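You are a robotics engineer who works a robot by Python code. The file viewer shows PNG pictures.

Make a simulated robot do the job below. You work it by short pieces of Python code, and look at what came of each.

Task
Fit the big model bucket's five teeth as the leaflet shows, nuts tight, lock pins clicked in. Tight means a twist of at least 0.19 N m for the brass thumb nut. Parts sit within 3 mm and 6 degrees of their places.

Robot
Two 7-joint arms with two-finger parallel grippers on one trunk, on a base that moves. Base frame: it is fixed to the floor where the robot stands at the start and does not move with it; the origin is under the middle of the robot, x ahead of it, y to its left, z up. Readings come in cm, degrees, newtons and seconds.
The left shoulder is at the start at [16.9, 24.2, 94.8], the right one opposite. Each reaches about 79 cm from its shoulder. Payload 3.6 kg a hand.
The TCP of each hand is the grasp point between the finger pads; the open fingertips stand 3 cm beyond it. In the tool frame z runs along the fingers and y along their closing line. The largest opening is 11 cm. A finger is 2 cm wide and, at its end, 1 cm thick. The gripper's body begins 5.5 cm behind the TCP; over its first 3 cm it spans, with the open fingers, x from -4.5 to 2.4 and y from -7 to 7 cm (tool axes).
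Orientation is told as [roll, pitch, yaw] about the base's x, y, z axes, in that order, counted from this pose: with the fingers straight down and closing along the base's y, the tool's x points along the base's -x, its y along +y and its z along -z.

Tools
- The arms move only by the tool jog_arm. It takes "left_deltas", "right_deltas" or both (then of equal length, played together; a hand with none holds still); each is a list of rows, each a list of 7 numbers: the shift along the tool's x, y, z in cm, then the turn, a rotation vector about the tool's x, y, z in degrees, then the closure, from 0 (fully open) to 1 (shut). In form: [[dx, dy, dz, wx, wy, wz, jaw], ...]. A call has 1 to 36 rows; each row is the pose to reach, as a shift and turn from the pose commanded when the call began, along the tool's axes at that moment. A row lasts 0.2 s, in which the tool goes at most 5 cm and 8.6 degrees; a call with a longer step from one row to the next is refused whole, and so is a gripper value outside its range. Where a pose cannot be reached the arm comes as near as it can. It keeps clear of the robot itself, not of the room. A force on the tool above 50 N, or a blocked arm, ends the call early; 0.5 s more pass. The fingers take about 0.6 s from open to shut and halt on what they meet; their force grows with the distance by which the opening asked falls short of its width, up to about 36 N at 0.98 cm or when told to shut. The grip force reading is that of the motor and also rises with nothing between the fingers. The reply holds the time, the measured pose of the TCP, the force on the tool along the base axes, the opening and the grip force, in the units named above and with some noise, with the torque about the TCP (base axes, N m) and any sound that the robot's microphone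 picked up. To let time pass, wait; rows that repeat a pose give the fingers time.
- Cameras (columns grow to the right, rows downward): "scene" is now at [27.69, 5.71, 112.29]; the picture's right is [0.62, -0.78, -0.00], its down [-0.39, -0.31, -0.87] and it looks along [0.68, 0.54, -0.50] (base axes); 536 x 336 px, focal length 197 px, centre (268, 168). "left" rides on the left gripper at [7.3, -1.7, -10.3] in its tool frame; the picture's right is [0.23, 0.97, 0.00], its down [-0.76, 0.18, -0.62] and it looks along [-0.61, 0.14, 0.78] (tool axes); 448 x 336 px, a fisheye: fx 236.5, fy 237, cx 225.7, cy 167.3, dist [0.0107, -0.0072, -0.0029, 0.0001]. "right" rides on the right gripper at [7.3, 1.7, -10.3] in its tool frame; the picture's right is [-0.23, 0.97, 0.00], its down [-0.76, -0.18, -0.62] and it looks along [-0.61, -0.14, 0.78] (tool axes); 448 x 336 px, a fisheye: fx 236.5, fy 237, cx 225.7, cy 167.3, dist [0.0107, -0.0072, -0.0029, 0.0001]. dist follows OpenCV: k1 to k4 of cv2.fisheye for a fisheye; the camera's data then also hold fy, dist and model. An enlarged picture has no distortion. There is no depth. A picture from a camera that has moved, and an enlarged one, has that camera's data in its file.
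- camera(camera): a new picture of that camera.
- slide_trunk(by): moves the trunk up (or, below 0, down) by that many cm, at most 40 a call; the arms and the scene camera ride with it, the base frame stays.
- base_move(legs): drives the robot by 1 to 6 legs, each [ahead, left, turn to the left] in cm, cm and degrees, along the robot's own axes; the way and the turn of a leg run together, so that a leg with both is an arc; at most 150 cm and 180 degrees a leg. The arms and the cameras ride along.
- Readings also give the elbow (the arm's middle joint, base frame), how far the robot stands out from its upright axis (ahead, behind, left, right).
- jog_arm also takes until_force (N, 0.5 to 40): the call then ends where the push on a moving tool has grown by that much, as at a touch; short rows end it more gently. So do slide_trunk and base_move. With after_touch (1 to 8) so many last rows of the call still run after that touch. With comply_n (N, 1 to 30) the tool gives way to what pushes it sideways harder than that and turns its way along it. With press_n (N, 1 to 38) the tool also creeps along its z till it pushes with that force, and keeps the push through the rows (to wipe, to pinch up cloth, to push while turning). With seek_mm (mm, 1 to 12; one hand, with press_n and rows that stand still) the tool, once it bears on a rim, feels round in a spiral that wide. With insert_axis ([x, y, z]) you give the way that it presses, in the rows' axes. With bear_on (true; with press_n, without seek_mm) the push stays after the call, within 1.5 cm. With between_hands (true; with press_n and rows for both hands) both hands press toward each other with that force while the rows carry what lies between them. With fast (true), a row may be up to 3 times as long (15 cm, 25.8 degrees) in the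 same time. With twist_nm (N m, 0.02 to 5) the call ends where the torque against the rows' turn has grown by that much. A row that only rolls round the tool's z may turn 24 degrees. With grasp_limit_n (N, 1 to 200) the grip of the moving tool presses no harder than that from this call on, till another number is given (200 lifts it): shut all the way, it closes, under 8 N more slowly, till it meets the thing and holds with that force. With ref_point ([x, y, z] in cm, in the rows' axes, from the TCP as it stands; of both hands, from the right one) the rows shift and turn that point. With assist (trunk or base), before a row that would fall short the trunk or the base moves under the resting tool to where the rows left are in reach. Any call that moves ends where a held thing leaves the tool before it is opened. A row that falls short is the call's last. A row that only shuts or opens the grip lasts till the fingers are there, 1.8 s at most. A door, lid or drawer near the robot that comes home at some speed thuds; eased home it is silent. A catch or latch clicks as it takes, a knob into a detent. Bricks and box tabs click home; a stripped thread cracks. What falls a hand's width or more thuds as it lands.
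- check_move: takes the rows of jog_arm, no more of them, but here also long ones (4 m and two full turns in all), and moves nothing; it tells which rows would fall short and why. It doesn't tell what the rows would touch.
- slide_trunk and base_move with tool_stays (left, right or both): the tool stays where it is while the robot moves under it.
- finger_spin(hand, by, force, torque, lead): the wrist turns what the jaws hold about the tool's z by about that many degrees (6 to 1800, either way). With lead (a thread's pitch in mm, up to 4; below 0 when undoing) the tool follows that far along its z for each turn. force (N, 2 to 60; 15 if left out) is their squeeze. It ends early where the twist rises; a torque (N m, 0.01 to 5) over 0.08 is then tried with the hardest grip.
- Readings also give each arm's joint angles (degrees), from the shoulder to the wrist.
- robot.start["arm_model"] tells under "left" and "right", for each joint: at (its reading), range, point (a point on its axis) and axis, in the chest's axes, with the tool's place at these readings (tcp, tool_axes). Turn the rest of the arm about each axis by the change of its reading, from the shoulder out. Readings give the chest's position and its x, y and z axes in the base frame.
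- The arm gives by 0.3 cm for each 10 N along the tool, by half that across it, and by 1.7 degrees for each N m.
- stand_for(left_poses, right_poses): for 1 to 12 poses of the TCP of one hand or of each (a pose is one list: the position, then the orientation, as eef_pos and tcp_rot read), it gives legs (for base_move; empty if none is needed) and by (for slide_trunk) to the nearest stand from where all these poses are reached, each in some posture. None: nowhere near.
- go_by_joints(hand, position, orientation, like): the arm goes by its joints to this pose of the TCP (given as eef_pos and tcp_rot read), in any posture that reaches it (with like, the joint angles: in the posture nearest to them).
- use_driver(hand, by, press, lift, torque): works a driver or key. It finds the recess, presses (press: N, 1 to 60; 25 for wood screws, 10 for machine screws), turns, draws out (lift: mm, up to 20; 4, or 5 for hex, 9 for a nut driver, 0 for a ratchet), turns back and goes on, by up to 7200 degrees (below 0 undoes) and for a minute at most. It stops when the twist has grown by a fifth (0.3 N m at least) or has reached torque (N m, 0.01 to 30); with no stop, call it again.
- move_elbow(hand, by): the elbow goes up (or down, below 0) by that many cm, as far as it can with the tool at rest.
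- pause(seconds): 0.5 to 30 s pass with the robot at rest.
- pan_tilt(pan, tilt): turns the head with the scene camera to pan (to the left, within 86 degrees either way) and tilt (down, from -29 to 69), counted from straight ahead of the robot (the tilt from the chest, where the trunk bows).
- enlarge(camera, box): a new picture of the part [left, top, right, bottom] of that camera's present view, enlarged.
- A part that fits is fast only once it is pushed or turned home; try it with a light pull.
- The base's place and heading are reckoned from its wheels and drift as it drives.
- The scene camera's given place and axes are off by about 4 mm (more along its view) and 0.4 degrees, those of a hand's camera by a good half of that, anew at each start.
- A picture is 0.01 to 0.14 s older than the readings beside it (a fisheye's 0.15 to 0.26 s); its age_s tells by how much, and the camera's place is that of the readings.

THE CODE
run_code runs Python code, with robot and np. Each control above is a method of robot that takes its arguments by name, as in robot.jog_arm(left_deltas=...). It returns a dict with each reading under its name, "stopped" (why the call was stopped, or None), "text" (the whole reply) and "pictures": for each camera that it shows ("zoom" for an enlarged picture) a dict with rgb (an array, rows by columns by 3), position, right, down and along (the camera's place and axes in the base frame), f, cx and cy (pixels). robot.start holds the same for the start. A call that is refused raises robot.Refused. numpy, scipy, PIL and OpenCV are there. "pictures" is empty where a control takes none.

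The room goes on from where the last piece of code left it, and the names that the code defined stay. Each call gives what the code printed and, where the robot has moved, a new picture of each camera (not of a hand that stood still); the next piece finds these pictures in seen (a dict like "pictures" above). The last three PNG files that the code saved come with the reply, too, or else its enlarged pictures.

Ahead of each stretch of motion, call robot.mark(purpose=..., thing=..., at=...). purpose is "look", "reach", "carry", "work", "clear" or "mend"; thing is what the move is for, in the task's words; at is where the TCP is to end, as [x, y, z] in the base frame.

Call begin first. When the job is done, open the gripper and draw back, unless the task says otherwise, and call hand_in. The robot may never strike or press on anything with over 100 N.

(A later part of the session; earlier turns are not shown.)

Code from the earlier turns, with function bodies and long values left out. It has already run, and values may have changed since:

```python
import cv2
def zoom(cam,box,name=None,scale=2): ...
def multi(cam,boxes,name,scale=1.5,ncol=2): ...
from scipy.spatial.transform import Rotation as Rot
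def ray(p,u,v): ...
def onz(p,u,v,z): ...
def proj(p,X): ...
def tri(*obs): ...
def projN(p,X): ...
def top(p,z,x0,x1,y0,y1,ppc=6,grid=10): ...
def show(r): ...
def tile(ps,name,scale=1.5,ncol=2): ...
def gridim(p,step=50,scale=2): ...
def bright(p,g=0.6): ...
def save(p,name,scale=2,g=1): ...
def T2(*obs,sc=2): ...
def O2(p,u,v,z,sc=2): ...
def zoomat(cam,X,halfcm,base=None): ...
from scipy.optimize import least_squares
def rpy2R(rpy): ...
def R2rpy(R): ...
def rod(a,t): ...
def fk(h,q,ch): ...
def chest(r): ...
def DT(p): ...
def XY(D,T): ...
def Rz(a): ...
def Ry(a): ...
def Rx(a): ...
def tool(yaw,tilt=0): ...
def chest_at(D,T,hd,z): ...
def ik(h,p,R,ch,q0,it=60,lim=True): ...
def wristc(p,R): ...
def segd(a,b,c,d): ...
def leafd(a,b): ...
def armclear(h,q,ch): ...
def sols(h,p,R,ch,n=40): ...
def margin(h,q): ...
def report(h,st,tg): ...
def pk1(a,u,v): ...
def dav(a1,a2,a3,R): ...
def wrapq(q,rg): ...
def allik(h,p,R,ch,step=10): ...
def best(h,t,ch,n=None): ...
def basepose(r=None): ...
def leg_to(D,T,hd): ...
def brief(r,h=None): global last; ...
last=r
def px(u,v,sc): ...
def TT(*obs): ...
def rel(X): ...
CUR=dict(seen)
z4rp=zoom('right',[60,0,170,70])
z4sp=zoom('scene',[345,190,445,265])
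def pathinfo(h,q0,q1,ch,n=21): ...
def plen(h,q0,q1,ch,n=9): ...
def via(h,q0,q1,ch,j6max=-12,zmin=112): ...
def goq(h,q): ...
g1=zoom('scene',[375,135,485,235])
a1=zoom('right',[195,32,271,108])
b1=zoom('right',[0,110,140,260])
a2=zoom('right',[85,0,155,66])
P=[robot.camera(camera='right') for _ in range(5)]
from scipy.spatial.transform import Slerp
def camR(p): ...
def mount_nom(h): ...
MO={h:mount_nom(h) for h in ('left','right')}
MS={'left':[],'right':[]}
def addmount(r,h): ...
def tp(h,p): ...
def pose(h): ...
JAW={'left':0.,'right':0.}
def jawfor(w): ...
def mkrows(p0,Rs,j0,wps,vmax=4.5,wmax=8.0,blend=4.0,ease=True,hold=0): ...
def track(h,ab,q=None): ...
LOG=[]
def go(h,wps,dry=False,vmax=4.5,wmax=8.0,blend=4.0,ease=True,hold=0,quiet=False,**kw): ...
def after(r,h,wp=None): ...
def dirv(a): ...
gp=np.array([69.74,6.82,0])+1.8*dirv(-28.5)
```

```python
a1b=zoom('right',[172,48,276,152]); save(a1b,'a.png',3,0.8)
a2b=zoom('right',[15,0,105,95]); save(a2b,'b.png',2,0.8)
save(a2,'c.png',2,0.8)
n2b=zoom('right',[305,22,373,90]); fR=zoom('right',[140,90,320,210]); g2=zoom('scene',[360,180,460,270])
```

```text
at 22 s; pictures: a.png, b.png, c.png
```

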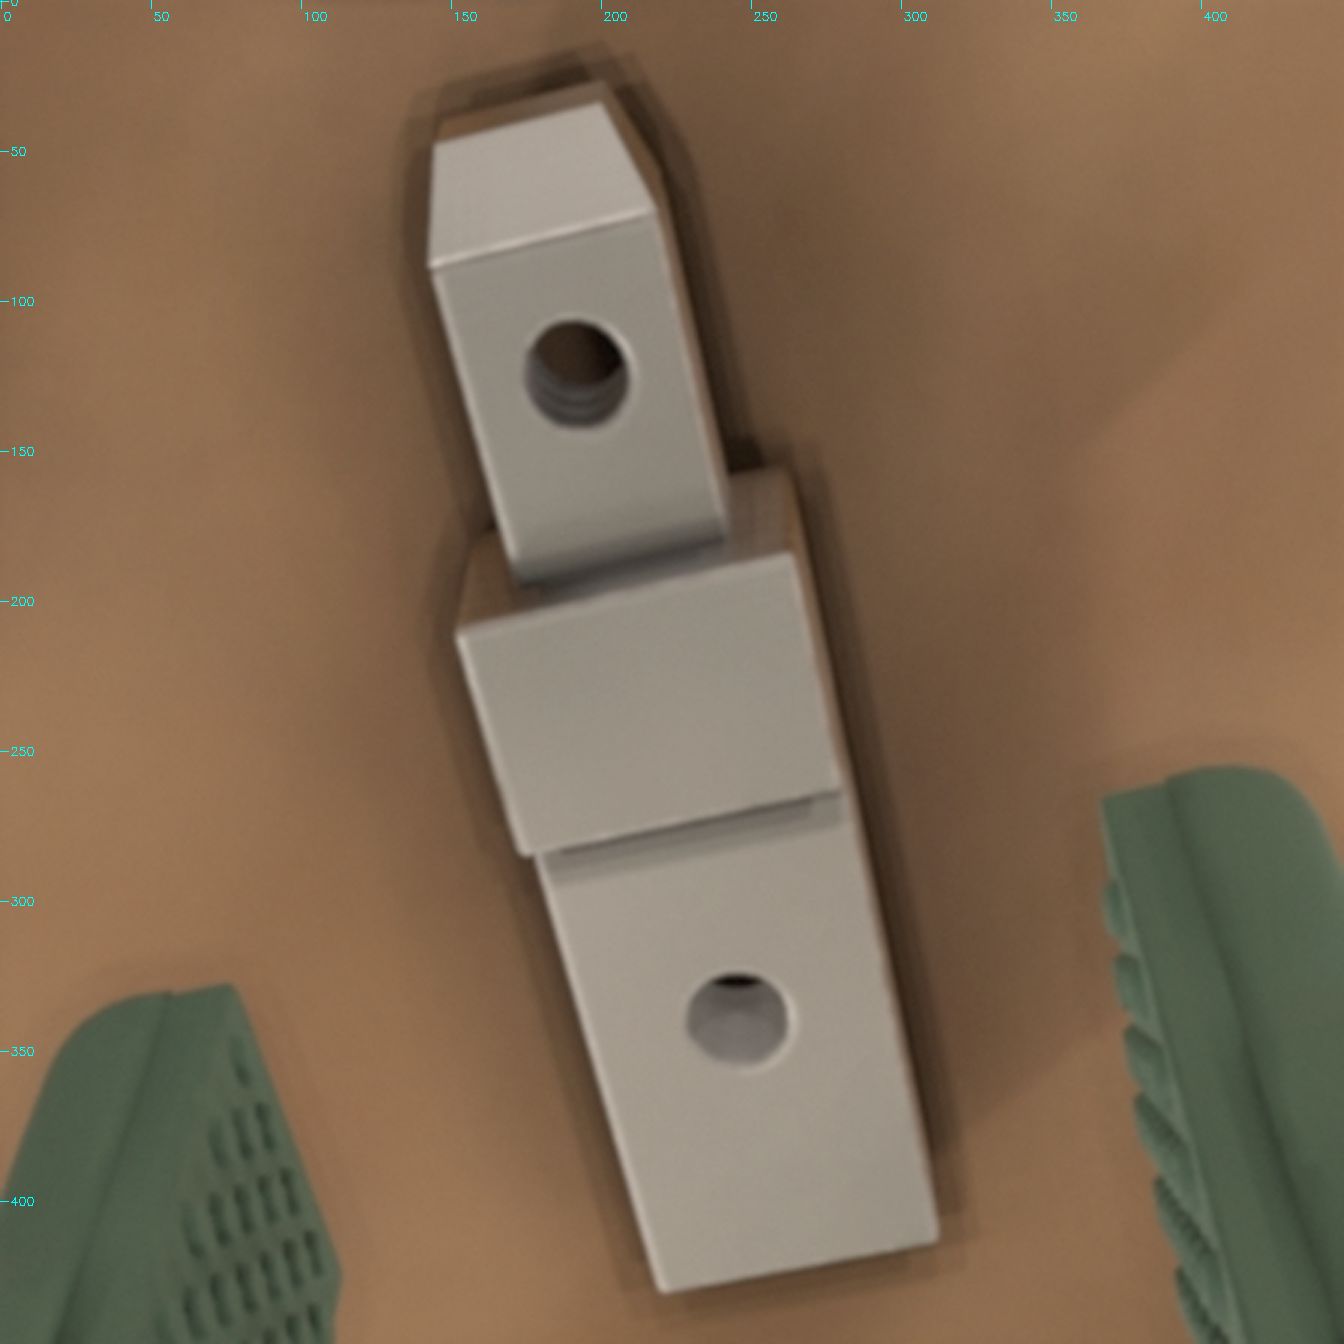

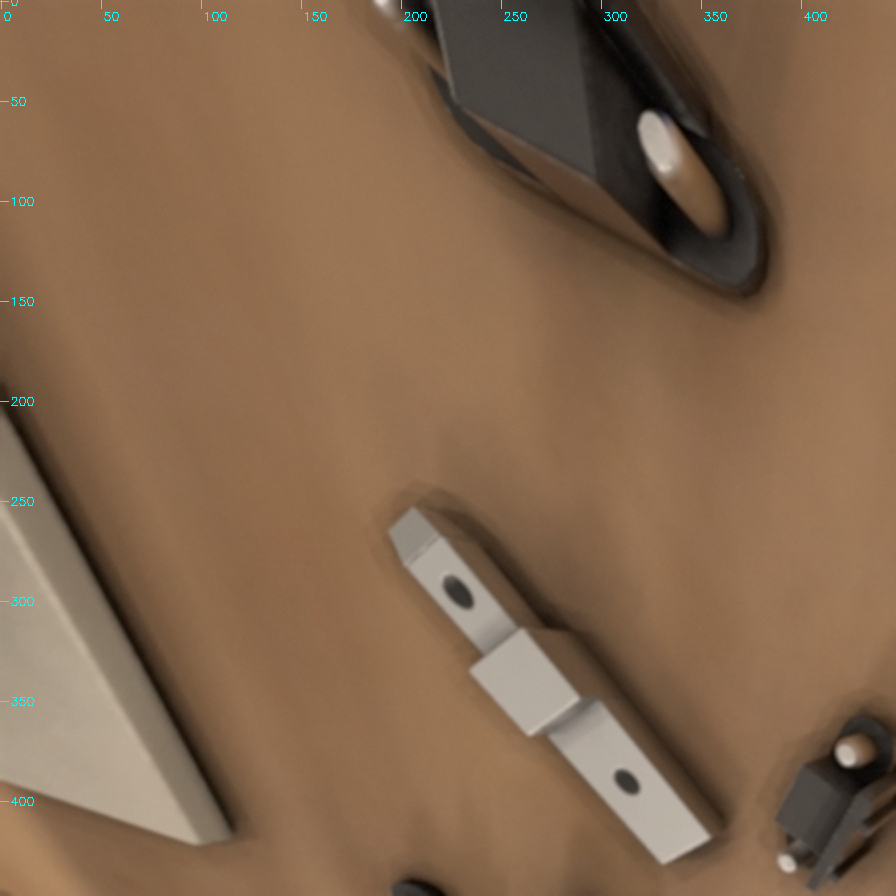

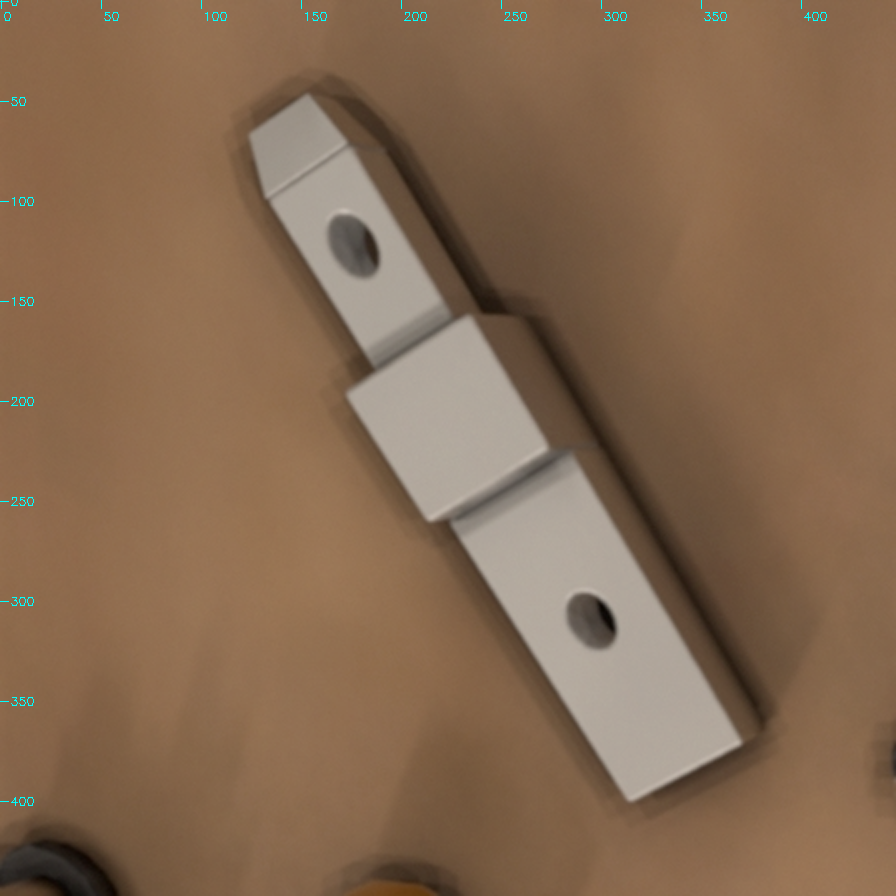

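```python
CAL={'left':np.zeros(6),'right':np.zeros(6),'scene':np.zeros(6)}
def cor(p,d):
    q=dict(p); R=camR(p); q['position']=np.array(p['position'])+R@d[:3]; R=R@Rot.from_rotvec(np.radians(d[3:])).as_matrix()
    q['right'],q['down'],q['along']=R.T; return q
def pj(p,X):
    X=np.atleast_2d(X); w=X-p['position']; c=np.stack([w@p['right'],w@p['down'],w@p['along']],-1)
    return np.stack([p['cx']+p['f']*c[:,0]/c[:,2],p['cy']+p['f']*c[:,1]/c[:,2]],-1)
def adpts(d):
    xt,xc0,xc1,xh,xn,xtip,w,wn,wt,hs,hc,hn,ht=d
    return dict(h1=(0,0,hs),h2=(xh,0,hn),tailL=(xt,w,hs),tailR=(xt,-w,hs),tailRb=(xt,-w,0),cFL=(xc1,w,hc),cFR=(xc1,-w,hc),cBL=(xc0,w,hc),cBR=(xc0,-w,hc),cFRb=(xc1,-w,0),cFLb=(xc1,w,0),nL=(xn,wn,hn),nR=(xn,-wn,hn),tL=(xtip,wt,ht),tR=(xtip,-wt,ht))
OBS=[(a1,3,0,dict(h1=(711,987),h2=(599,405),tailL=(636,1255),tailR=(879,1204),cFL=(494,621),cFR=(771,550),cBL=(537,822),cBR=(803,763),nL=(486,316),nR=(669,265),tL=(494,213),tR=(627,178),cFRb=(757,503))),
(a1b,3,0,dict(h1=(738,1020),h2=(577,374),tailL=(661,1294),tailR=(940,1241),cFL=(455,634),cFR=(792,552),cBL=(522,858),cBR=(841,790),nL=(429,267),nR=(657,209),tL=(435,147),tR=(601,101),cFRb=(786,466))),
(a2,2,1,dict(h1=(591,620),h2=(354,245),tailL=(629,802),tailR=(742,743),tailRb=(767,727),cFL=(346,395),cFR=(471,314),cBL=(429,522),cBR=(550,448),nL=(266,198),nR=(349,144),tL=(249,133),tR=(308,93),cFRb=(530,316))),
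(a2b,2,1,dict(h1=(627,782),h2=(458,592),tailL=(664,865),tailR=(711,838),cFL=(470,671),cFR=(525,628),cBL=(531,737),cBR=(581,699),nL=(405,565),nR=(441,537),tL=(388,532),tR=(414,506))),
(z4rp,1.5,0,dict(h1=(375,88),h2=(328,143))),(z4rp,1.5,1,dict(h1=(442,380),h2=(412,426)))]
def resid(x):
    d=x[:13]; zt=x[13]; ps=x[14:20].reshape(2,3); cal=x[20:26]; P=adpts(d); out=[]
    for p,sc,k,o in OBS:
        q=cor(p,cal); R=Rz(ps[k,2]); X=np.array([P[n] for n in o])@R.T+[ps[k,0],ps[k,1],zt]
        uv=np.array([px(*o[n],sc) for n in o]); dist=(X-q['position'])@q['along']
        out.append(((pj(q,X)-uv)*dist[:,None]/q['f']/(0.01*(dist[:,None]/20))).ravel())
    out.append(cal[:3]/0.2); out.append(cal[3:]/0.25); return np.concatenate(out)
x0=np.r_[-2.15,1.86,3.4,4.59,5.33,5.95,1.1,.7,.5,1.2,2,1.6,1.4,80.55,69.74,6.82,-28.5,85,14,-20,np.zeros(6)]
o=least_squares(resid,x0,loss='soft_l1',f_scale=2); print(o.x[:13],o.x[13:20],o.x[20:]); print(np.std(o.fun)); print(np.sqrt(np.diag(np.linalg.inv(o.jac.T@o.jac))))
print(o.fun.round(1))
```

```text
[-2.179  1.761  3.309  4.522  5.297  5.888  1.071  0.684  0.507  1.137  1.774  1.476  1.348] [ 80.683  69.539   6.891 -27.714  83.421  13.089 -17.88 ] [ 0.263  0.517  0.215  0.535  0.008 -0.976]
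2.456979525853926
[0.008 0.008 0.008 0.009 0.009 0.009 0.003 0.004 0.005 0.024 0.022 0.022 0.023 0.295 0.133 0.089 0.321 0.101 0.02  0.322 0.074 0.258 0.216 0.03  0.19  0.256]
[-0.5 -2.2 -0.3 -1.4  0.5 -0.7 -0.7 -0.1  0.5 -3.3 -1.   0.4  0.9 -1.2  0.7 -1.9  0.1 -3.2 -0.7  0.2 -1.2 -0.5  0.4 -0.1  2.  -2.   0.4  0.6 -1.2  2.   0.5
  5.7  1.1  7.  -0.8 -2.1  1.7  2.2 -1.8  2.   1.5  2.1 -0.9  0.1  0.2  1.4 -3.4 -1.1  1.5  0.8  3.6 -1.3  1.1 -0.  -2.9 -0.1  0.2  0.6  0.4  1.1 -0.9  5.4
 -0.  -2.5  0.1  1.4 -0.6  0.1  0.8  2.6 -0.   0.2 -1.7 -0.5 -3.4  2.  -1.2  0.1 -0.4  3.4  5.5 -2.5  0.5 -0.1 -2.5 -4.3 -0.6 -1.2  6.2 -1.5 -2.5  2.7 -3.9
 -5.4  3.1  0.1  6.3  6.4 -1.3 -8.   2.  -2.9 -0.8  2.8  0.7  5.8  0.6  0.6 -0.4 -3.2 -1.6 -3.8  1.3  2.6  1.1  2.1  0.  -3.9]
at 22 s; pictures: none, as the robot has not moved
```

```python
for i in range(3):
    r=robot.pause(seconds=0.5); p=robot.camera(camera='right')['pictures']['right']; pp,RR=tp('right',p)
    print(r['t'],r['right_eef_pos'],r['right_tcp_rot'],'cam',p['position'],pp,R2rpy(RR),r['right_joint angles'])
    zz=zoom('right',[172,48,276,152])
    sh=cv2.phaseCorrelate(np.float32(a1b['rgb'].mean(2)),np.float32(zz['rgb'].mean(2))); print('   image shift',sh[0],zz['position'])
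```

```text
22.1 [71.38, 6.06, 88.27] [-0.2, 0.1, 151.6] cam [76.95  0.92 98.83] [71.364  5.917 88.53 ] [ -0.314   0.076 151.742] [52.9, 102.3, -109.7, 112.8, 77.4, -37.6, -76.5]
   image shift (1.3267943264326618, 1.1243264749344917) [76.95  0.92 98.83]
22.7 [71.39, 6.06, 88.28] [-0.2, 0.1, 151.6] cam [76.95  0.91 98.84] [71.365  5.908 88.54 ] [ -0.315   0.076 151.73 ] [52.9, 102.3, -109.7, 112.8, 77.4, -37.6, -76.5]
   image shift (1.3523864271941193, 1.007251813512795) [76.95  0.91 98.84]
23.2 [71.39, 6.06, 88.28] [-0.2, 0.1, 151.6] cam [76.95  0.91 98.84] [71.365  5.908 88.54 ] [ -0.315   0.076 151.728] [52.9, 102.3, -109.7, 112.8, 77.4, -37.6, -76.5]
   image shift (1.3255090792760882, 1.0595533362345293) [76.95  0.91 98.84]
at 23 s; pictures: scene, 114_zoom.png, 117_zoom.png, 120_zoom.png
```

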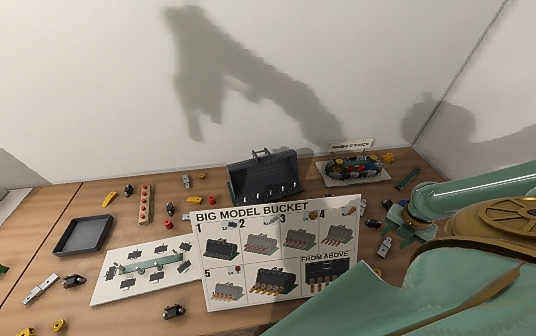

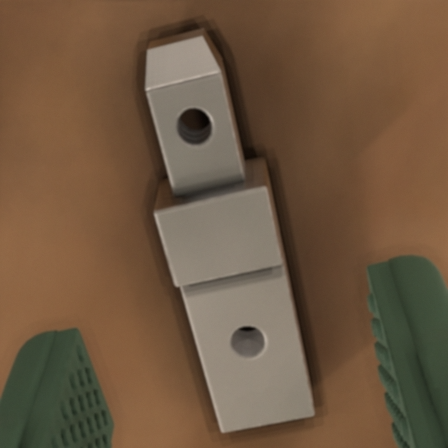

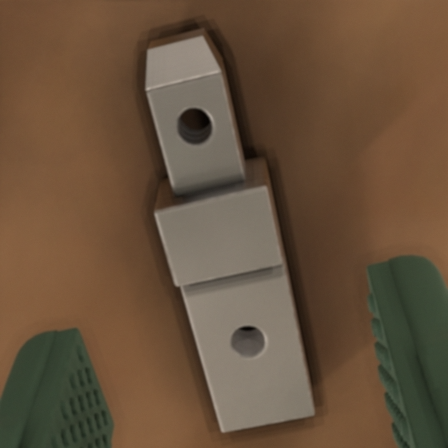

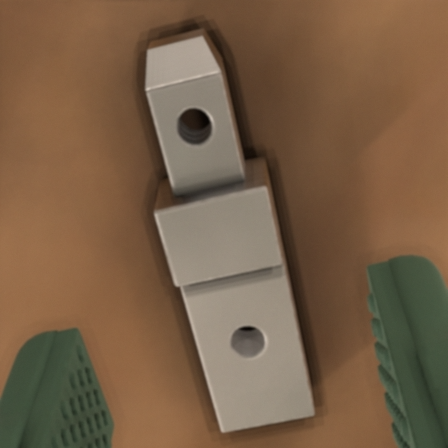

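```python
def fromread(p,h,pos,rpy):
    q=dict(p); R=rpy2R(rpy); q['position']=np.array(pos)+R@MO[h][0]; q['right'],q['down'],q['along']=(R@MO[h][1]).T; return q
RD={id(a1):([72.27,6.3,100.16],[0,0,152.1]),id(a2):([72.27,6.3,100.16],[0,0,152.1]),id(a1b):([71.38,6.07,88.27],[-.2,0.03,151.6]),id(a2b):([71.38,6.07,88.27],[-.2,0.03,151.6]),id(z4rp):([57.92,32.71,147.85],[.2,-13.5,44.3])}
OBS0=OBS
for nm,O in (('cam',OBS0),('read',[(fromread(p,'right',*RD[id(p)]),sc,k,o_) for p,sc,k,o_ in OBS0])):
    OBS=O; o=least_squares(resid,x0,loss='soft_l1',f_scale=2); print(nm,o.cost,np.std(o.fun)); print(o.x[:13],o.x[13:20],o.x[20:])
OBS=OBS0
for h in MS: print(h,[m[0] for m in MS[h]])
print(z4rp['position'],fromread(z4rp,'right',*RD[id(z4rp)])['position'],z4rp['along'],fromread(z4rp,'right',*RD[id(z4rp)])['along'])
```

```text
cam 211.65626184554878 2.456979525853926
[-2.179  1.761  3.309  4.522  5.297  5.888  1.071  0.684  0.507  1.137  1.774  1.476  1.348] [ 80.683  69.539   6.891 -27.714  83.421  13.089 -17.88 ] [ 0.263  0.517  0.215  0.535  0.008 -0.976]
read 287.3473935402955 3.061105620782336
[-2.213  1.786  3.358  4.581  5.366  5.961  1.087  0.692  0.515  1.094  1.77   1.501  1.386] [ 80.234  69.332   6.39  -28.62   83.491  12.519 -18.938] [ 1.269  0.138  0.064  0.396 -1.152 -0.975]
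left [array([  7.4  ,  -1.777, -10.247])]
right [array([  7.19,   1.58, -10.31])]
[ 49.92  27.35 156.22] [ 49.956  27.263 156.167] [ 0.649  0.439 -0.622] [ 0.65   0.441 -0.619]
at 23 s; pictures: none, as the robot has not moved
```

```python
from scipy.ndimage import map_coordinates, gaussian_filter
def seg(a,b,step=0.12,m=0.1):
    a=np.array(a,float);b=np.array(b,float);L=np.linalg.norm(b-a);n=max(2,int((L-2*m)/step)); t=np.linspace(m/L,1-m/L,n)[:,None]
    return a+(b-a)*t,np.tile((b-a)/L,(n,1))
def circ(c,r_,n=24):
    t=np.arange(n)*2*np.pi/n; return np.array(c,float)+r_*np.c_[np.cos(t),np.sin(t),0*t],np.c_[-np.sin(t),np.cos(t),0*t]
def cat(L): return np.vstack([l[0] for l in L]),np.vstack([l[1] for l in L])
AD=dict(xt=-2.2,xc0=1.78,xc1=3.35,xh=4.57,xn=5.35,xtip=5.95,w=1.085,wn=.69,wt=.51,hs=1.1,hc=1.8,hn=1.5,ht=1.36,r1=.365,r2=.36)
def segn(a,b,n,m=0.08):
    a=np.array(a,float);b=np.array(b,float); t=np.linspace(m,1-m,n)[:,None]; return a+(b-a)*t,np.tile((b-a)/np.linalg.norm(b-a),(n,1))
def adapter(d=None):
    globals_=dict(AD if d is None else d); g=type('g',(),globals_)
    L=[segn((g.xt,g.w,g.hs),(g.xt,-g.w,g.hs),16),segn((g.xc0,g.w,g.hc),(g.xc0,-g.w,g.hc),14),segn((g.xc1,g.w,g.hc),(g.xc1,-g.w,g.hc),16),segn((g.xtip,g.wt,g.ht),(g.xtip,-g.wt,g.ht),8,.15)]
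    for s_ in (1,-1):
        L+=[segn((g.xt,s_*g.w,g.hs),(g.xc0-.3,s_*g.w,g.hs),24,.04),segn((g.xc0,s_*g.w,g.hc),(g.xc1,s_*g.w,g.hc),10),segn((g.xc1+.3,s_*g.wn,g.hn),(g.xn,s_*g.wn,g.hn),12),segn((g.xn,s_*g.wn,g.hn),(g.xtip,s_*g.wt,g.ht),4,.2)]
    L+=[circ((0,0,g.hs),g.r1),circ((g.xh,0,g.hn),g.r2)]
    X,T=cat(L); boxes=[((g.xc0,-g.w,0),(g.xc1,g.w,g.hc))]
    return X,T,boxes
def hidden(X,o,boxes,eps=0.03):
    d=o-X; d/=np.linalg.norm(d,axis=1)[:,None]; d=np.where(np.abs(d)<1e-9,1e-9,d); hid=np.zeros(len(X),bool)
    for lo,hi in boxes:
        t1=(np.array(lo)+eps-X)/d; t2=(np.array(hi)-eps-X)/d; tn=np.minimum(t1,t2).max(1); tf=np.maximum(t1,t2).min(1); hid|=(tf>np.maximum(tn,0))
    return hid
def greenmask(p):
    if '_g' not in p:
        im=cv2.GaussianBlur(p['rgb'],(0,0),1.5).astype(float); g=(im[...,1]>im[...,0]*1.06+1)&(im[...,1]>im[...,2]*1.04)
        p['_g']=cv2.dilate(g.astype(np.uint8),np.ones((9,9),np.uint8))>0
        p['_b']=gaussian_filter(np.sqrt(p['rgb'].astype(float))*16,(0.8,0.8,0))
    return p['_g']
def findedges(p,q,Xw,Tw,L,thr=1.0,nogreen=True):
    gm=greenmask(p); uv=pj(q,Xw); t=pj(q,Xw+0.01*Tw)-uv; t/=np.linalg.norm(t,axis=1)[:,None]; n=np.c_[-t[:,1],t[:,0]]
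    s_=np.arange(-L-1,L+1.01,0.5); G=0
    for k in (-1.5,0,1.5):
        P=uv[:,None,:]+s_[None,:,None]*n[:,None,:]+k*t[:,None,:]
        G=G+np.stack([map_coordinates(p['_b'][...,c],[P[...,1],P[...,0]],order=1,mode='nearest') for c in range(3)],-1)/3
    g=np.linalg.norm(G[:,2:]-G[:,:-2],axis=-1); s1=s_[1:-1]; gw=g*np.exp(-0.5*(s1/(1.0*L))**2)
    i=np.clip(gw.argmax(1),1,len(s1)-2); a=np.arange(len(i))
    for _ in range(2): i=np.clip(i+(g[a,i+1]>g[a,i]).astype(int)-(g[a,i-1]>g[a,i]).astype(int),1,len(s1)-2)
    den=g[a,i-1]-2*g[a,i]+g[a,i+1]; off=np.clip(0.5*(g[a,i-1]-g[a,i+1])/np.where(den<-1e-9,den,-1e9),-1,1)
    E=uv+n*(s1[i]+0.5*off)[:,None]; H,W=gm.shape
    ok=(g[a,i]>thr)&(i>1)&(i<len(s1)-2)&(E[:,0]>2)&(E[:,0]<W-3)&(E[:,1]>2)&(E[:,1]<H-3)
    if nogreen: ok&=~gm[np.clip(E[:,1],0,H-1).astype(int),np.clip(E[:,0],0,W-1).astype(int)]
    return E,n,ok
def efit(views,model,x0,prior=None,Ls=(14,9,5,3,3),thr=1.5,name=None,sc=2,nogreen=True):
    # views: list of (pic, cam or function x->cam); model(x,k)-> X,T,boxes,R,t
    x=np.array(x0,float); camf=lambda k,x: views[k][1](x) if callable(views[k][1]) else views[k][1]
    for L in Ls:
        M=[]
        for k,(p,_) in enumerate(views):
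            X,T,B,R,t=model(x,k); q=camf(k,x); E,n,ok=findedges(p,q,X@R.T+t,T@R.T,L,thr,nogreen)
            ok&=~hidden(X,R.T@(q['position']-t),B); M.append((E,n,ok))
        def f(x):
            out=[]
            for k,(E,n,ok) in enumerate(M):
                X,T,B,R,t=model(x,k); out.append(((pj(camf(k,x),X[ok]@R.T+t)-E[ok])*n[ok]).sum(1))
            if prior is not None: out.append(np.sinh(np.clip(prior(x),-3,3))*0+prior(x))
            return np.concatenate(out)
        w=None
        for it in range(3):
            r_=f(x); npix=sum(m[2].sum() for m in M); w=np.ones(len(r_)); c=max(0.7,L/5); w[:npix]=1/np.sqrt(1+(r_[:npix]/c)**2)
            o=least_squares(lambda x:f(x)*w,x,method='lm' if len(r_)>=len(x) else 'trf',max_nfev=6*(len(x)+1)); x=o.x
    r_=f(x)[:npix]; info=dict(n=int(npix),med=float(np.median(np.abs(r_))),sd=np.sqrt(np.diag(np.linalg.pinv(o.jac.T@o.jac))))
    if name:
        ims=[]
        for k,(p,_) in enumerate(views):
            X,T,B,R,t=model(x,k); im=cv2.resize(bright(p,0.75)['rgb'],None,fx=sc,fy=sc,interpolation=cv2.INTER_CUBIC)
            for (u,v),ok in zip(pj(camf(k,x),X@R.T+t),M[k][2]):
                if abs(u)<5000 and abs(v)<5000: cv2.circle(im,(int(((u+.5)*sc-.5)*8),int(((v+.5)*sc-.5)*8)),10,(255,0,255) if ok else (0,255,255),-1,cv2.LINE_AA,3)
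            ims.append(im)
        if isinstance(name,list): name+=ims
        else: tile(ims,name,1,min(len(ims),2))
    return x,info
ADM=adapter()
x,info=efit([(zz,zz)],lambda x,k:(*ADM,Rz(x[3]),x[:3]),[69.75,6.8,80.6,-28.5],name='a.png'); print(x,info)
x2,info=efit([(a1,a1)],lambda x,k:(*ADM,Rz(x[3]),x[:3]),[69.75,6.8,80.6,-28.5],name='b.png'); print(x2,info)
```

```text
[ 69.986   6.709  80.786 -28.921] {'n': 190, 'med': 0.6821481937440907, 'sd': array([0.007, 0.007, 0.022, 0.058])}
[ 69.782   6.801  80.668 -28.468] {'n': 189, 'med': 0.37171342312505123, 'sd': array([0.009, 0.007, 0.037, 0.063])}
at 23 s; pictures: a.png, b.png
```

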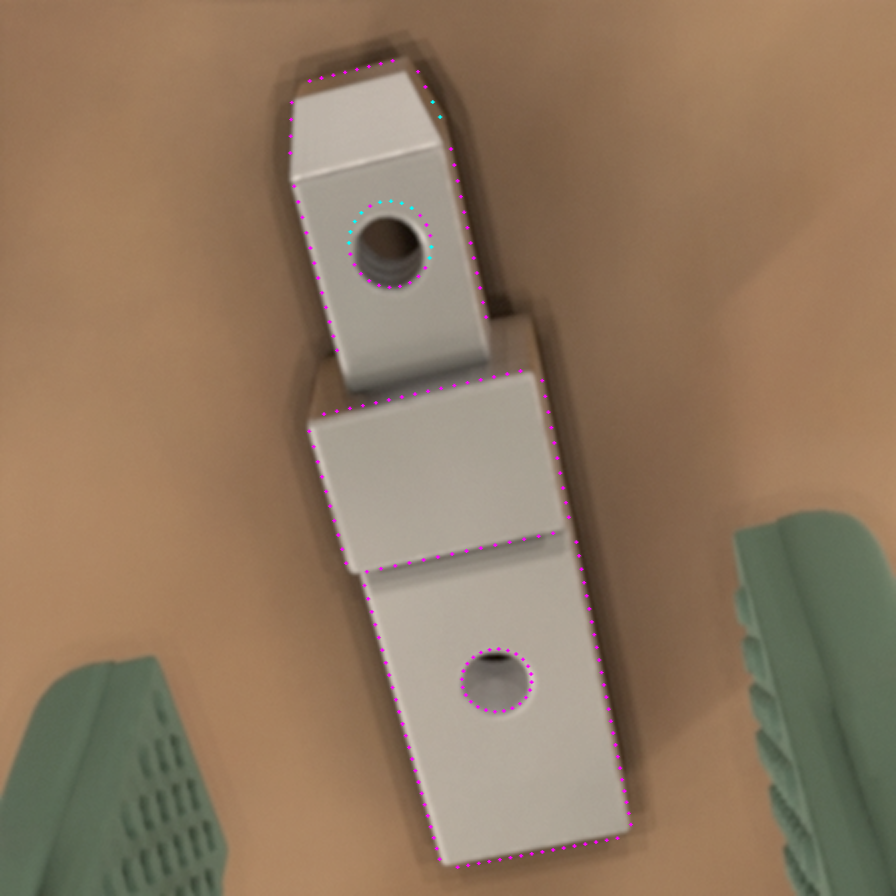

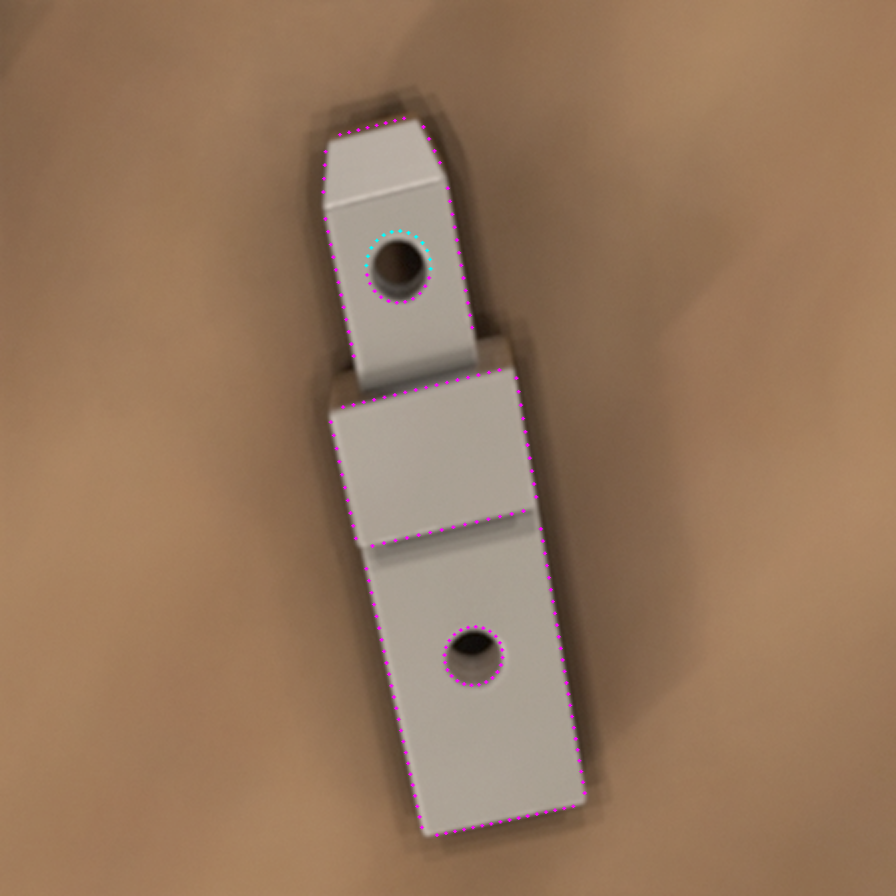

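```python
keys=['xt','xc0','xc1','xh','xn','xtip','wn','wt','hs','hc','hn','ht']
def RV(v): return Rot.from_rotvec(np.radians(v)).as_matrix()
O4=OBS0[:4]
def res2(x):
    d=dict(zip(keys,x[:12])); P=adpts([d['xt'],d['xc0'],d['xc1'],d['xh'],d['xn'],d['xtip'],1.1,d['wn'],d['wt'],d['hs'],d['hc'],d['hn'],d['ht']]); out=[]
    for k,(p,sc,_,o_) in enumerate(O4):
        y=x[12+6*k:18+6*k]; X=np.array([P[n] for n in o_])@(RV([y[4],y[5],0])@Rz(y[3])).T+y[:3]
        out.append((pj(p,X)-np.array([px(*o_[n],sc) for n in o_])).ravel()); out.append(y[4:6]/0.5)
    return np.concatenate(out)
xx=np.r_[[AD[k] for k in keys],[69.75,6.8,80.6,-28.5,0,0]*2,[83.4,13,80.6,-18,0,0]*2]
o=least_squares(res2,xx,loss='soft_l1'); print(dict(zip(keys,o.x[:12].round(3)))); print(o.x[12:].reshape(4,6),np.std(o.fun)); xx=o.x
k2=keys+['r1','r2']
def mdl(x,k):
    d=dict(zip(k2,x[:14])); d['w']=1.1; y=x[14+6*k:20+6*k]; return (*adapter(d),RV([y[4],y[5],0])@Rz(y[3]),y[:3])
x0_=np.r_[xx[:12],.35,.33,xx[12:]]
xe,info=efit([(p,p) for p,_,_,_ in O4],mdl,x0_,prior=lambda x:np.r_[x[14:].reshape(4,6)[:,4:].ravel()/0.2,(x[8]-xx[8])/0.002],Ls=(5,3,3),name='a.png',sc=1.5)
print(dict(zip(k2,xe[:14].round(3)))); print(xe[14:].reshape(4,6),info['med'])
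```

```text
{'xt': np.float64(-2.207), 'xc0': np.float64(1.807), 'xc1': np.float64(3.384), 'xh': np.float64(4.63), 'xn': np.float64(5.429), 'xtip': np.float64(6.037), 'wn': np.float64(0.708), 'wt': np.float64(0.51), 'hs': np.float64(1.237), 'hc': np.float64(1.804), 'hn': np.float64(1.404), 'ht': np.float64(1.24)}
[[ 69.565   6.945  79.863 -28.466   0.11    0.047]
 [ 69.741   6.989  79.963 -28.355   0.145   0.054]
 [ 83.866  13.036  79.755 -18.368  -0.145   0.17 ]
 [ 84.009  13.001  80.104 -18.234   0.038  -0.1  ]] 0.43459370877763187
{'xt': np.float64(-2.174), 'xc0': np.float64(1.791), 'xc1': np.float64(3.368), 'xh': np.float64(4.557), 'xn': np.float64(5.364), 'xtip': np.float64(5.95), 'wn': np.float64(0.701), 'wt': np.float64(0.503), 'hs': np.float64(1.237), 'hc': np.float64(1.816), 'hn': np.float64(1.434), 'ht': np.float64(1.291), 'r1': np.float64(0.345), 'r2': np.float64(0.306)}
[[ 69.71    6.845  80.38  -28.414  -0.04   -0.006]
 [ 69.871   6.873  80.274 -28.383  -0.03   -0.111]
 [ 83.764  12.868  80.207 -18.519  -0.196   0.08 ]
 [ 83.902  12.831  80.357 -18.448   0.007  -0.018]] 0.15404007887434878
at 23 s; pictures: a.png
```

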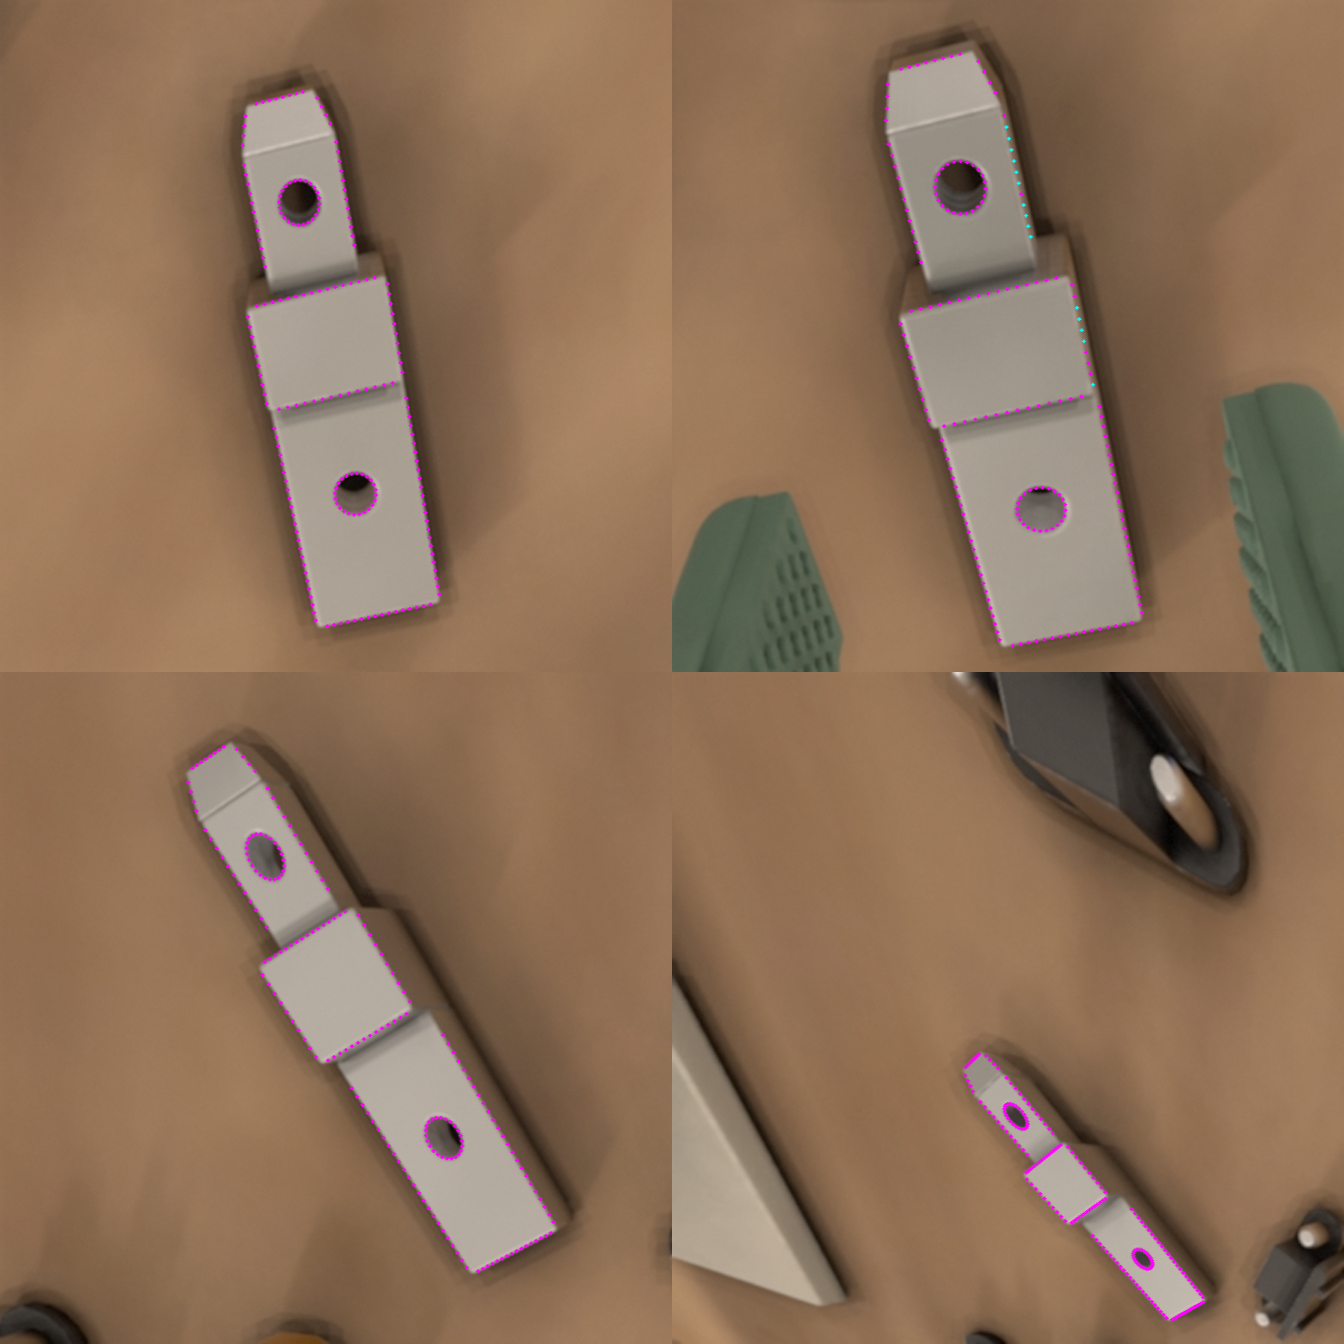

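```python
AD=dict(xt=-2.205,xc0=1.8,xc1=3.405,xh=4.6,xn=5.41,xtip=6.01,w=1.11,wn=.71,wt=.51,hs=1.2,hc=1.8,hn=1.4,ht=1.25,r1=.348,r2=.31)
ADM=adapter()
def fitflat(p,M,x0,name=None,Ls=(14,9,5,3,3),h='right',tilt=0.3,**kw):
    x,info=efit([(p,cor(p,CAL[h]))],lambda x,k:(*M,RV([x[4],x[5],0])@Rz(x[3]),x[:3]),list(x0)[:4]+[0,0],prior=lambda x:x[4:6]/tilt,name=name,Ls=Ls,**kw)
    print('  fit',x,'n',info['n'],'med %.2f'%info['med'],'sd',info['sd'][:4]); return x
for p,x0_ in ((a1,xe[14:18]),(a1b,xe[20:24]),(zz,xe[20:24]),(a2,xe[26:30]),(a2b,xe[32:36])): x=fitflat(p,ADM,x0_,Ls=(6,4,3,3))
xA1=fitflat(zz,ADM,xe[20:24],Ls=(6,4,3,3))
pt,Rt=pose('right'); print(pt,R2rpy(Rt),'hole in tool',Rt.T@(xA1[:3]-pt))
for uv in ((232,985),(1101,797)):
    o_,d_=ray(a1b,*px(*uv,3)); o_=Rt.T@(o_-pt); d_=Rt.T@d_; print('finger corner at z=3',o_+d_*(3-o_[2])/d_[2], 'at |y|=2.27',o_+d_*(np.sign(uv[0]-600)*2.27-o_[1])/d_[1])
save(g2,'a.png',3,0.7); save(fR,'b.png',2,0.7)
```

```text
fit [ 69.624   6.899  80.097 -28.414  -0.057   0.02 ] n 202 med 0.15 sd [0.012 0.01  0.034 0.055]
  fit [ 69.793   6.943  80.101 -28.397   0.013  -0.031] n 188 med 0.21 sd [0.01  0.01  0.02  0.055]
  fit [ 69.756   6.913  80.14  -28.429   0.039   0.036] n 184 med 0.22 sd [0.01  0.01  0.02  0.056]
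  fit [ 83.835  12.99   79.917 -18.564  -0.309   0.029] n 202 med 0.17 sd [0.012 0.014 0.032 0.111]
  fit [ 83.991  12.969  80.191 -18.509   0.044  -0.127] n 202 med 0.14 sd [0.024 0.028 0.04  0.22 ]
  fit [ 69.756   6.913  80.14  -28.429   0.039   0.036] n 184 med 0.22 sd [0.01  0.01  0.02  0.056]
[71.365  5.908 88.54 ] [ -0.315   0.076 151.728] hole in tool [-1.904 -0.077  8.398]
finger corner at z=3 [ 1.151 -2.309  3.   ] at |y|=2.27 [ 1.211 -2.27   2.869]
finger corner at z=3 [1.152 2.423 3.   ] at |y|=2.27 [2.452 2.27  0.191]
at 23 s; pictures: a.png, b.png
```

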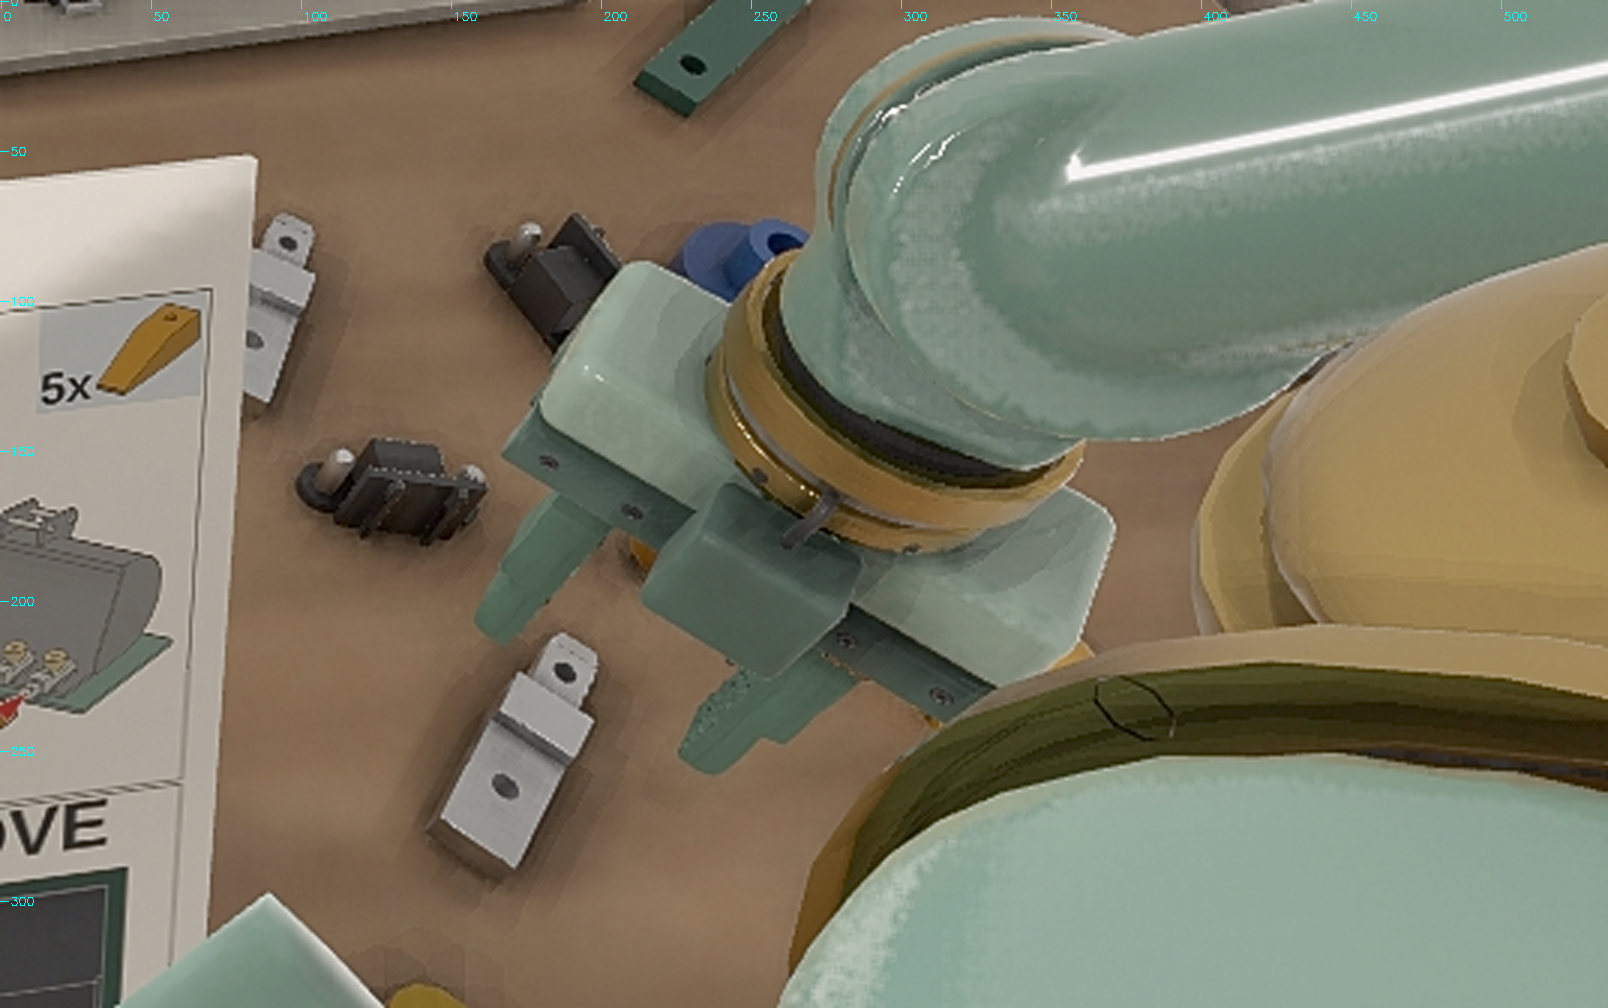

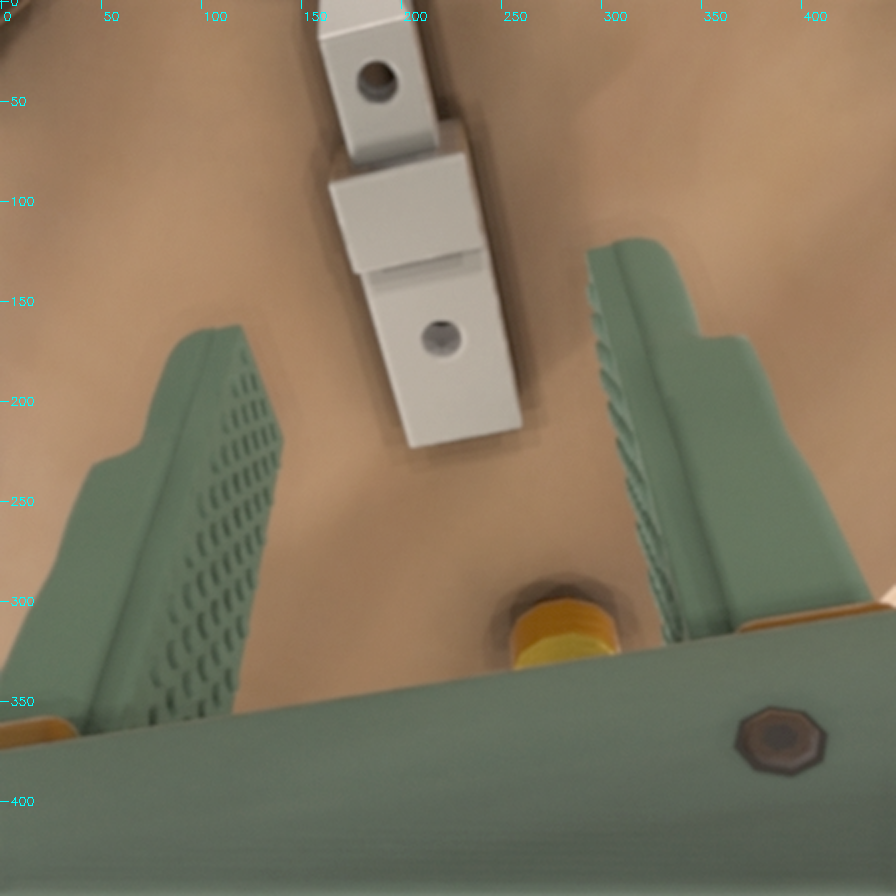

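```python
ZT=80.12
gp=xA1[:3]+2.2*dirv(xA1[3]); gp[2]=ZT+3.7; Rg=tool(xA1[3]+180)
robot.mark(purpose='reach',thing='adapter',at=list(gp.round(1)))
def grip(h,w=None,hold=1,**kw):
    j=1.0 if w is None else jawfor(w)
    r=robot.jog_arm(**{h+'_deltas':[[0,0,0,0,0,0,j]]*hold},**kw); JAW[h]=j; after(r,h); return r
r=go('right',[(gp,Rg,jawfor(3.6))],vmax=2.5)
r=grip('right',hold=2)
ih=zoom('right',[170,75,290,200]); pt,Rt=pose('right')
x=fitflat(ih,ADM,xA1,name='a.png'); print(Rt.T@(x[:3]-pt))
```

```text
t 24.8 stopped None
  right [71.72, 5.86, 83.53] [0.5, -0.2, 151.7] F [-0.5, -1.0, 0.4] M [0.0, 0.0, 0.01] open 3.62 0.0 
   q [50.1, 93.5, -113.0, 104.0, 74.1, -30.7, -74.7] elbow [65.36, -4.05, 129.16] clear [16. 16.]
  >> right joints allow a turn about the tool's z of: [240.0, -90.0]
   exact [71.755  5.892 83.543] [  0.509  -0.22  151.643] err [ 0.064  0.025 -0.277] [-0.343  0.436  0.073]
t 25.6 stopped None
  right [71.74, 5.89, 83.48] [0.5, -0.3, 151.7] F [0.5, 0.4, -1.1] M [-0.04, 0.01, -0.05] open 0.0 26.2 
   q [50.1, 93.4, -113.0, 103.9, 74.2, -30.6, -74.8] elbow [65.61, -3.71, 129.07] clear [16.  15.9]
  >> right joints allow a turn about the tool's z of: [240.0, -90.0]
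   exact [71.78   5.92  83.496] [  0.527  -0.242 151.645]
  fit [ 69.857   6.31   81.42  -23.748  -0.055  -0.012] n 27 med 0.95 sd [0.035 0.023 0.048 0.207]
[-1.868  0.551  2.089]
at 26 s; pictures: scene, right, a.png
```

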